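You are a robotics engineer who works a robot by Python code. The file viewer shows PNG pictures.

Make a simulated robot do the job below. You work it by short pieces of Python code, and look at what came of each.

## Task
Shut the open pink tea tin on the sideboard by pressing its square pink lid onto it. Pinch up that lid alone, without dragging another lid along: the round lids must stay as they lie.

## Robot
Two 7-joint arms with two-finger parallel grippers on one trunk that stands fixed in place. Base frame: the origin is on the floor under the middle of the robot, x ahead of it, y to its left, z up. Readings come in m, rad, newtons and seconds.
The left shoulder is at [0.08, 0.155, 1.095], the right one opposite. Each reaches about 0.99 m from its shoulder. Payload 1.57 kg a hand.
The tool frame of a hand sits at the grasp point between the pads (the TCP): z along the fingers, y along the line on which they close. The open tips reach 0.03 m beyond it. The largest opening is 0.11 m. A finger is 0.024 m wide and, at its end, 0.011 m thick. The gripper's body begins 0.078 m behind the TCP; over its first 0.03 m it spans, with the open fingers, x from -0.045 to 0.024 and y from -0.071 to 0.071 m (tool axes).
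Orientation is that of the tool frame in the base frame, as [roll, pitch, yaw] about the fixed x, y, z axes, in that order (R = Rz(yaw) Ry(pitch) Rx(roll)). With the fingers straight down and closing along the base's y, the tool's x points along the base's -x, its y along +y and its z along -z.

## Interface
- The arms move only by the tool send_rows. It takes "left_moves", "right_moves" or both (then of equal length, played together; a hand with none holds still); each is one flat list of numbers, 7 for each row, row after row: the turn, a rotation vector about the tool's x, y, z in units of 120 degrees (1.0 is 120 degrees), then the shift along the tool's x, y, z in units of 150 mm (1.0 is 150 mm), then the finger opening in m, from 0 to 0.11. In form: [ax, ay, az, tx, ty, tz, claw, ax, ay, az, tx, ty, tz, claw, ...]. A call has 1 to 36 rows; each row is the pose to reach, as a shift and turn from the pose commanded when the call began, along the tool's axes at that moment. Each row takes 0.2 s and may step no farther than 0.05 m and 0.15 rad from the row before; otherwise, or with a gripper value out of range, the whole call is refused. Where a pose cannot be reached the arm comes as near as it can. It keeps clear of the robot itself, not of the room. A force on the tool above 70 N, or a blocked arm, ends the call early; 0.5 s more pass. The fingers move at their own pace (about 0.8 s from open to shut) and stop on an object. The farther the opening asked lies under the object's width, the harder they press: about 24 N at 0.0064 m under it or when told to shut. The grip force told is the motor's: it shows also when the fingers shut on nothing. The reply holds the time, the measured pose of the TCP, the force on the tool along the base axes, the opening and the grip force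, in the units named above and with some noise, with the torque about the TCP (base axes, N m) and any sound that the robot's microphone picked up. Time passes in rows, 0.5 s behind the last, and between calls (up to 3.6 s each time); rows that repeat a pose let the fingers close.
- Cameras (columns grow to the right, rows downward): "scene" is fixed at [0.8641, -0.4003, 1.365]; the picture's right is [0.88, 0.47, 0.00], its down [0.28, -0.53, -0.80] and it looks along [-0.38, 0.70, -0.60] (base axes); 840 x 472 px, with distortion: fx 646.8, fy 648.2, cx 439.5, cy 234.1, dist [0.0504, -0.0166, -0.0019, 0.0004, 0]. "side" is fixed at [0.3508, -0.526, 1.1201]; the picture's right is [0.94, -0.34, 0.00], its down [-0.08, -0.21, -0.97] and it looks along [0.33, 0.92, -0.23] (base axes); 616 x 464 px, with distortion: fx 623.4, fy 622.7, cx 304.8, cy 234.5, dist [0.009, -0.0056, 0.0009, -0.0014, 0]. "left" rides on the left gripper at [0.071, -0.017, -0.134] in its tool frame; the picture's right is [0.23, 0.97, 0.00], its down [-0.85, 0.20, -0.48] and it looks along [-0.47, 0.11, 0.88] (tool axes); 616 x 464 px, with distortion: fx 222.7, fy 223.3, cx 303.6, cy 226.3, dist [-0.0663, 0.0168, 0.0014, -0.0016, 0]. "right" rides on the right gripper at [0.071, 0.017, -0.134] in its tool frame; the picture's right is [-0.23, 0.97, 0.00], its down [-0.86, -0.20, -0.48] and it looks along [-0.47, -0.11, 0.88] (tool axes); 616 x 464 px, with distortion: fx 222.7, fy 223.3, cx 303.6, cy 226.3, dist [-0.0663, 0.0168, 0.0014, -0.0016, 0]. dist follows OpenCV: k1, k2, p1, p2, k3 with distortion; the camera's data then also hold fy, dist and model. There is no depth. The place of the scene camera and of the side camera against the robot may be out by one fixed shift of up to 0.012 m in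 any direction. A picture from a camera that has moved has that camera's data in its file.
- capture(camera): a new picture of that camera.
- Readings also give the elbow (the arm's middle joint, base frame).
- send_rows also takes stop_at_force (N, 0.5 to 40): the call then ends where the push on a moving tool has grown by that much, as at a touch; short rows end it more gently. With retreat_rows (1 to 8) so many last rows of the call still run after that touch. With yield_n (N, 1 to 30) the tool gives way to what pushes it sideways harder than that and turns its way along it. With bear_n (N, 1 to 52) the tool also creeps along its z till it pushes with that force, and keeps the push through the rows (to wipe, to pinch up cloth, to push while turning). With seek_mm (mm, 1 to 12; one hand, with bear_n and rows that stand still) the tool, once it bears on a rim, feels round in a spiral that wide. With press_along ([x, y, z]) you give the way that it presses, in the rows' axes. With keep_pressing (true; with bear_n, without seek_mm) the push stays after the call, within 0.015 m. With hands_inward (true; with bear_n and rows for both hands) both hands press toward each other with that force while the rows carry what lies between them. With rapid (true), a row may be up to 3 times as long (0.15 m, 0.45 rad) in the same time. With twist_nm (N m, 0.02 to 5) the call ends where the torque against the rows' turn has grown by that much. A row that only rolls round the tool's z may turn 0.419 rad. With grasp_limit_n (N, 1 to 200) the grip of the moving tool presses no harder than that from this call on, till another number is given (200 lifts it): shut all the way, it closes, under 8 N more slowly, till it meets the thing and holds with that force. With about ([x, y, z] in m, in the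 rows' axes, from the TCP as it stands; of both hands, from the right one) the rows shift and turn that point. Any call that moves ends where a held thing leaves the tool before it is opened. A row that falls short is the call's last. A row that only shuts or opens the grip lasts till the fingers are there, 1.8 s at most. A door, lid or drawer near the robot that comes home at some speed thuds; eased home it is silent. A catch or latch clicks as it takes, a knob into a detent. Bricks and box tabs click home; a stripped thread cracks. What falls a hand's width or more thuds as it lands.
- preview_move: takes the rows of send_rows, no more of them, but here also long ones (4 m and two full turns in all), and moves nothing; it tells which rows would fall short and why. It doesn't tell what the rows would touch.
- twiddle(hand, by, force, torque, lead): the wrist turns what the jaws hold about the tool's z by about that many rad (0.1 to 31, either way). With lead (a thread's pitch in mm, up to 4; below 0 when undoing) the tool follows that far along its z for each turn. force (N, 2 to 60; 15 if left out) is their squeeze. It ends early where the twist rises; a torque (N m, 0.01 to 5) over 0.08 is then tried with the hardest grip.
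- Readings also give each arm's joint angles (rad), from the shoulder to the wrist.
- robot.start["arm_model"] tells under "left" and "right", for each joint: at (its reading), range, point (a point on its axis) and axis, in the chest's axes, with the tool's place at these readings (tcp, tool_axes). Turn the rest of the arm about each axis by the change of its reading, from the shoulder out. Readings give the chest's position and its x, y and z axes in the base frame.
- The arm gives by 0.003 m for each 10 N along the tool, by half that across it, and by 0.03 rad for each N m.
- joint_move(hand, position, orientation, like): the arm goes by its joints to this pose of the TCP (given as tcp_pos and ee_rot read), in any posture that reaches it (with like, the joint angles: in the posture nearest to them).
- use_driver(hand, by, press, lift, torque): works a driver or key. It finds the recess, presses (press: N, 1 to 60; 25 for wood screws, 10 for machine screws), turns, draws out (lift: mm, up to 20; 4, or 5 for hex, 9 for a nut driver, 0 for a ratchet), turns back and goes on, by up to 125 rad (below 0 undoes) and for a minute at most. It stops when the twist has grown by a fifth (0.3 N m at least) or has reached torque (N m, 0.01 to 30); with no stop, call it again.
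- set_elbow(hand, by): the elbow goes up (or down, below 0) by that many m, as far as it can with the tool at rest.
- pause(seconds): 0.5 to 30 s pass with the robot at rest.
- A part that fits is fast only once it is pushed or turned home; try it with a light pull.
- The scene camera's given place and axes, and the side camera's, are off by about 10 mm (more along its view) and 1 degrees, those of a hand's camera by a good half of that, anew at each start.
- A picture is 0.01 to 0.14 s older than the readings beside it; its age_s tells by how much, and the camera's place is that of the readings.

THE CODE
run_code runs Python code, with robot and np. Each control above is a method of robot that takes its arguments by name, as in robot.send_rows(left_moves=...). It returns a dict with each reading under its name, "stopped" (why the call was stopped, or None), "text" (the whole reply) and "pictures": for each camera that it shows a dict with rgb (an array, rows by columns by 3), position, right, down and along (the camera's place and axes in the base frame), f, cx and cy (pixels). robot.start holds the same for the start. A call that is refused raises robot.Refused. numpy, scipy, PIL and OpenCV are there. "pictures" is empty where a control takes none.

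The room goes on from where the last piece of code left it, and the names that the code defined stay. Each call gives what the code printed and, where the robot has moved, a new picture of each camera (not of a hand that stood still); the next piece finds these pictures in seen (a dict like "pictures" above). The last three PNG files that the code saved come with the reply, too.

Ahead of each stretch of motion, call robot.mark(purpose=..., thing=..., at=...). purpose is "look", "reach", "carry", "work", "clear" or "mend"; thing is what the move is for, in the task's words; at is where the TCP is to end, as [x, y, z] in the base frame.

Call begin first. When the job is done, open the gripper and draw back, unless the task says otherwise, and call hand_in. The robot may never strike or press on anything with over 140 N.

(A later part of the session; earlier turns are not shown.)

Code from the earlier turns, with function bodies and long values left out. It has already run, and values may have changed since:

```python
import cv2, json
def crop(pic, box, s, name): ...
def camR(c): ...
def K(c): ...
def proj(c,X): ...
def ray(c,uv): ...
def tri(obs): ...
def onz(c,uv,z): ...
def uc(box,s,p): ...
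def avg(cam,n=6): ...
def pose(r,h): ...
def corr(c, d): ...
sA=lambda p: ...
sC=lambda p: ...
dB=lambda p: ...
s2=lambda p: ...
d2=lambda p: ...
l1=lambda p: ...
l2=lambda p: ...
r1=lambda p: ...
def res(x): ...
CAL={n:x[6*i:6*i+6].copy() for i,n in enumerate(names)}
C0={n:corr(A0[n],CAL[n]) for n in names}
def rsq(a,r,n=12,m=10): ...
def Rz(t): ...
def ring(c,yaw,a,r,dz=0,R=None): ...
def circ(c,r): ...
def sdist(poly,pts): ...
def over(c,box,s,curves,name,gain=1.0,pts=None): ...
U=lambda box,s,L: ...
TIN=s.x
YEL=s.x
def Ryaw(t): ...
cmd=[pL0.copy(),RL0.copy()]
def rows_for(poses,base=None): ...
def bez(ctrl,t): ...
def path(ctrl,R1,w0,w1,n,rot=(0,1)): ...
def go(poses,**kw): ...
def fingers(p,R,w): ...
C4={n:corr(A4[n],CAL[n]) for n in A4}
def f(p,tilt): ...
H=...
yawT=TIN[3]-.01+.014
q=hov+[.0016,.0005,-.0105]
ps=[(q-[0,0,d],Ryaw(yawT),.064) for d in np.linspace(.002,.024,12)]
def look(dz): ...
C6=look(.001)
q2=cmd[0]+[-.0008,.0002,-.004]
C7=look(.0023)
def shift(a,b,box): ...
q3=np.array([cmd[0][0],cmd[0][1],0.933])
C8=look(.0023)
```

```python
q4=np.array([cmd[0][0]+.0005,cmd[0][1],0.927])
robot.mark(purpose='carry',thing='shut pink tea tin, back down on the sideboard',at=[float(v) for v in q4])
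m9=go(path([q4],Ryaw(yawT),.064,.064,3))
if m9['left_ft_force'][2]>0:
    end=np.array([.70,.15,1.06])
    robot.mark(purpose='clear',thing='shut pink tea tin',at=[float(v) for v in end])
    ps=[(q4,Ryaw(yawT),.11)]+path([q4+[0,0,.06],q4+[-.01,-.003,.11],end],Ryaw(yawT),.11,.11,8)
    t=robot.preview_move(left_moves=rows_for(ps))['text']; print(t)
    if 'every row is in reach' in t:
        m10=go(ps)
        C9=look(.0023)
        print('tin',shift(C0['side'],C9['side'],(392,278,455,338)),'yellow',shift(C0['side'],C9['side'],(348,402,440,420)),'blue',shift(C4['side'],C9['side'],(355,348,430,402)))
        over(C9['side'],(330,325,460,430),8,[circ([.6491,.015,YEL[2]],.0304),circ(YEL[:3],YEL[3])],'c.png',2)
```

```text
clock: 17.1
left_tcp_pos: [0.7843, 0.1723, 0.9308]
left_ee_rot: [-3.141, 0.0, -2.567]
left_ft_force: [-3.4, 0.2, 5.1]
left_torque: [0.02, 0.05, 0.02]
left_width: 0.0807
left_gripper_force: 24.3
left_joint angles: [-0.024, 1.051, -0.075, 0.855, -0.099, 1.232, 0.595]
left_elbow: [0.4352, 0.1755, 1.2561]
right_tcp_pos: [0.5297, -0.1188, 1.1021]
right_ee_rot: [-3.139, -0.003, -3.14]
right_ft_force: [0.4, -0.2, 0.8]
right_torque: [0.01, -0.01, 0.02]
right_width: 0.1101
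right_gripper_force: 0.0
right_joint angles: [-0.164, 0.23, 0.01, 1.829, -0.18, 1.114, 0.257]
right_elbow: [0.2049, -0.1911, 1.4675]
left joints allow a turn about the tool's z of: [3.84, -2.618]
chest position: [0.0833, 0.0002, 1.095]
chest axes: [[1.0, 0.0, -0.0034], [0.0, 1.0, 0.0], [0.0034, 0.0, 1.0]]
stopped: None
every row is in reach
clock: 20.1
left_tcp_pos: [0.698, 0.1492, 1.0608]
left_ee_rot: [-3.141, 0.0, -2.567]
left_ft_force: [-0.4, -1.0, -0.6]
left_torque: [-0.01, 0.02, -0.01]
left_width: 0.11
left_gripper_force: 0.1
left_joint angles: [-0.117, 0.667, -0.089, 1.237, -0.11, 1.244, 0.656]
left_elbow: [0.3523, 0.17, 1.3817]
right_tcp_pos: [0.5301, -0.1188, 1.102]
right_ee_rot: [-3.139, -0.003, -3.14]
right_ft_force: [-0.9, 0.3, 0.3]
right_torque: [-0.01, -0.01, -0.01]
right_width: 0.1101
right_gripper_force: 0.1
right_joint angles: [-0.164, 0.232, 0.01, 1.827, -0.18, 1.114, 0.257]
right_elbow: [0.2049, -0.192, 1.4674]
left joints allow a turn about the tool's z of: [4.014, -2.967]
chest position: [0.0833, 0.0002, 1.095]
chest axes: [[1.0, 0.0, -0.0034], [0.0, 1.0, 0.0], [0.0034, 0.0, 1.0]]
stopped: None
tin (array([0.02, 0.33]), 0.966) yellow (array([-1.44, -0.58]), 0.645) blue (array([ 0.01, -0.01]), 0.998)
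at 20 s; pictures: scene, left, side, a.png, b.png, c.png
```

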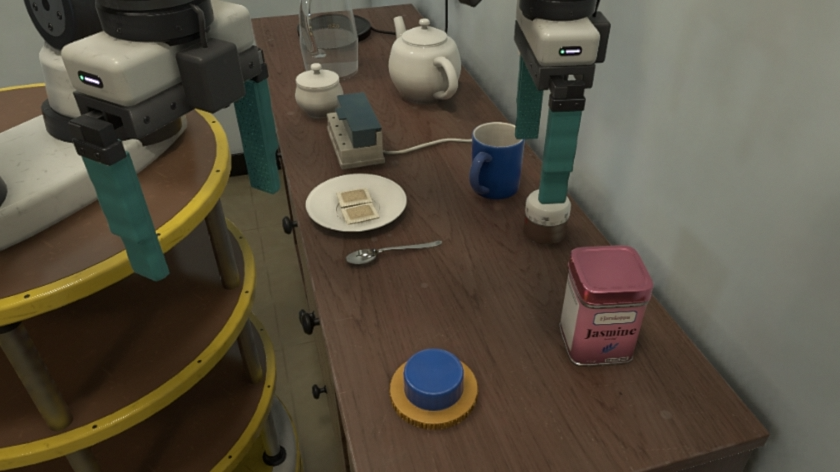

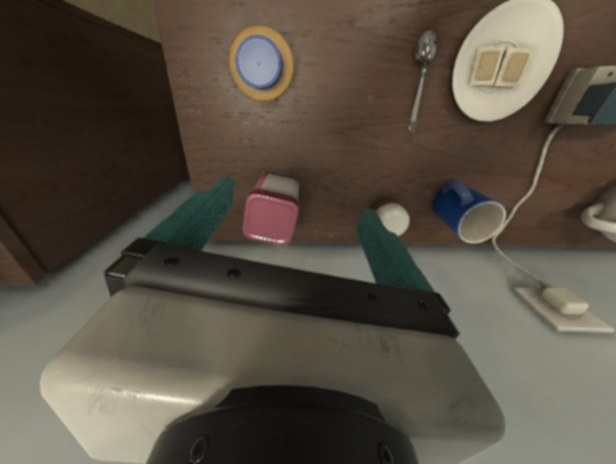

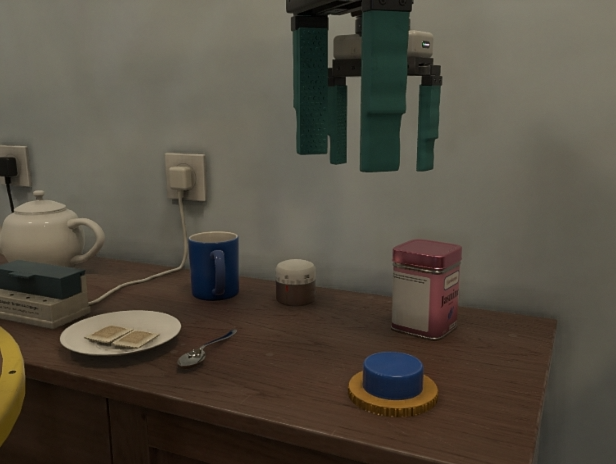

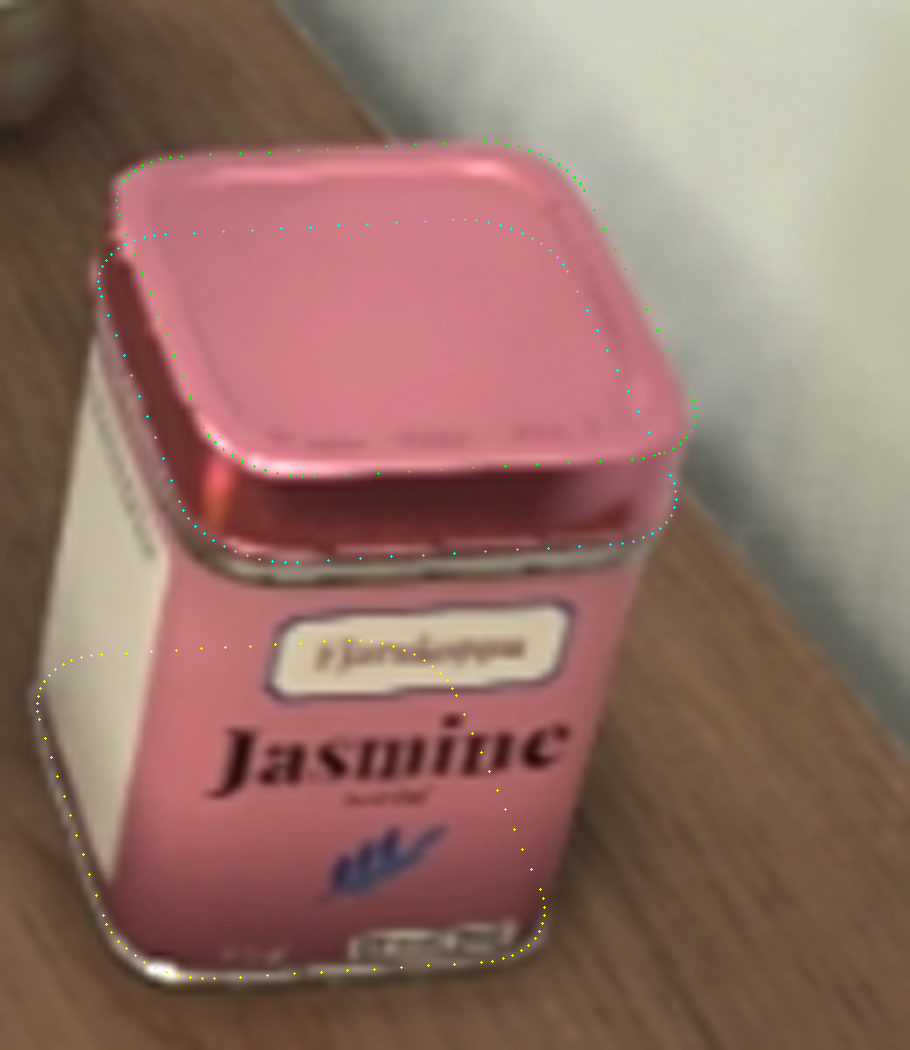

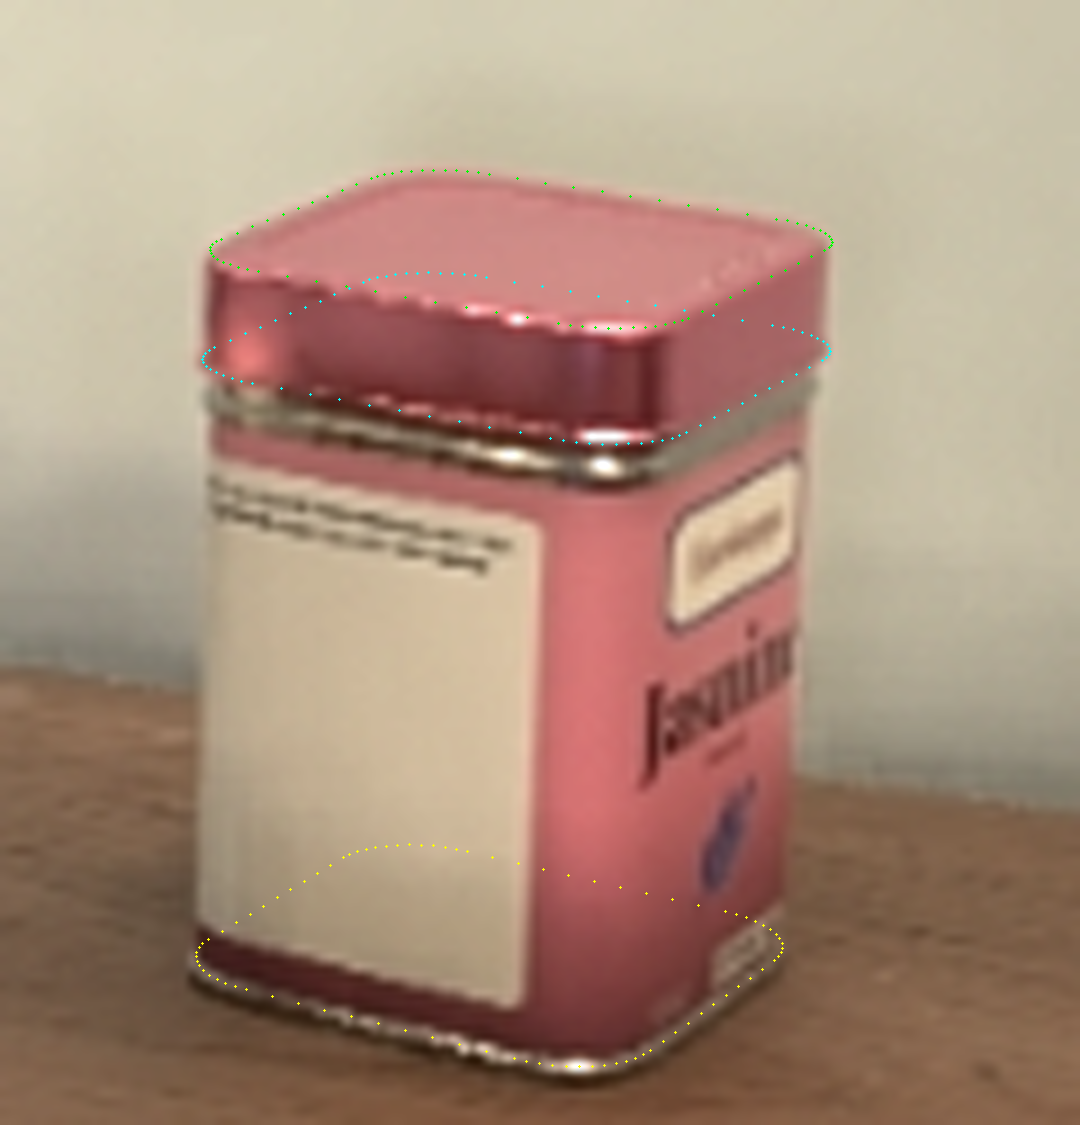

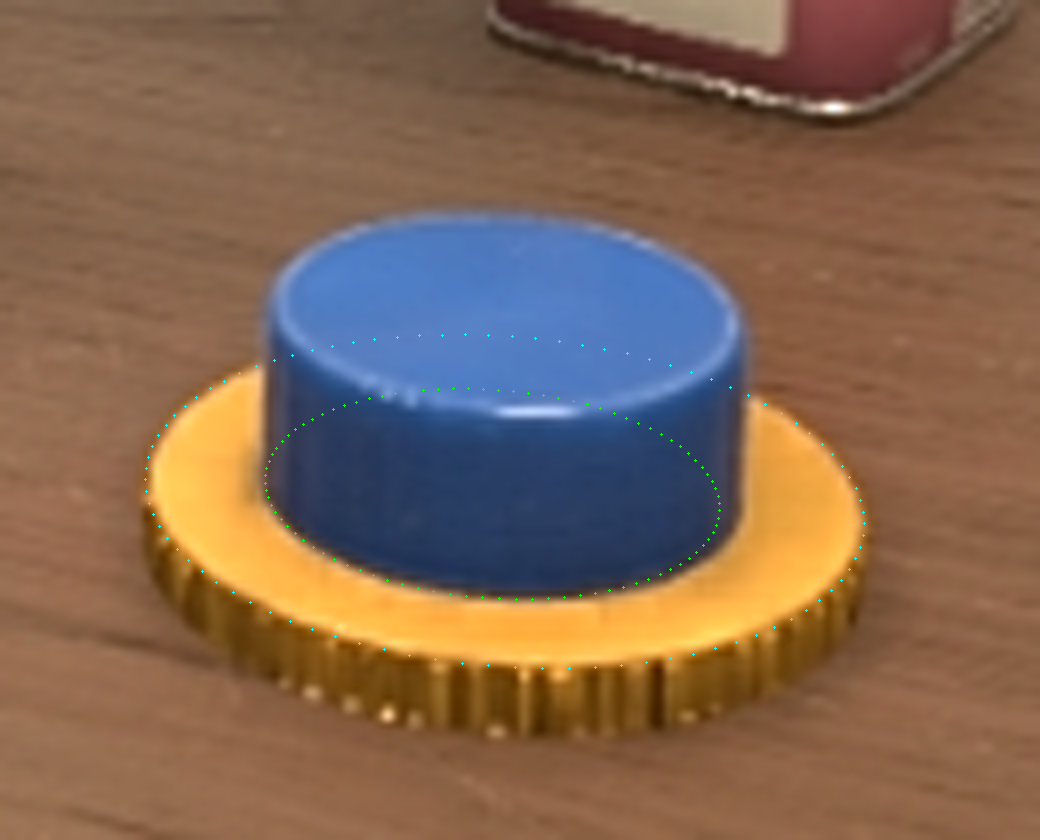

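Request:
hand_in()

```text
Handed in.
```

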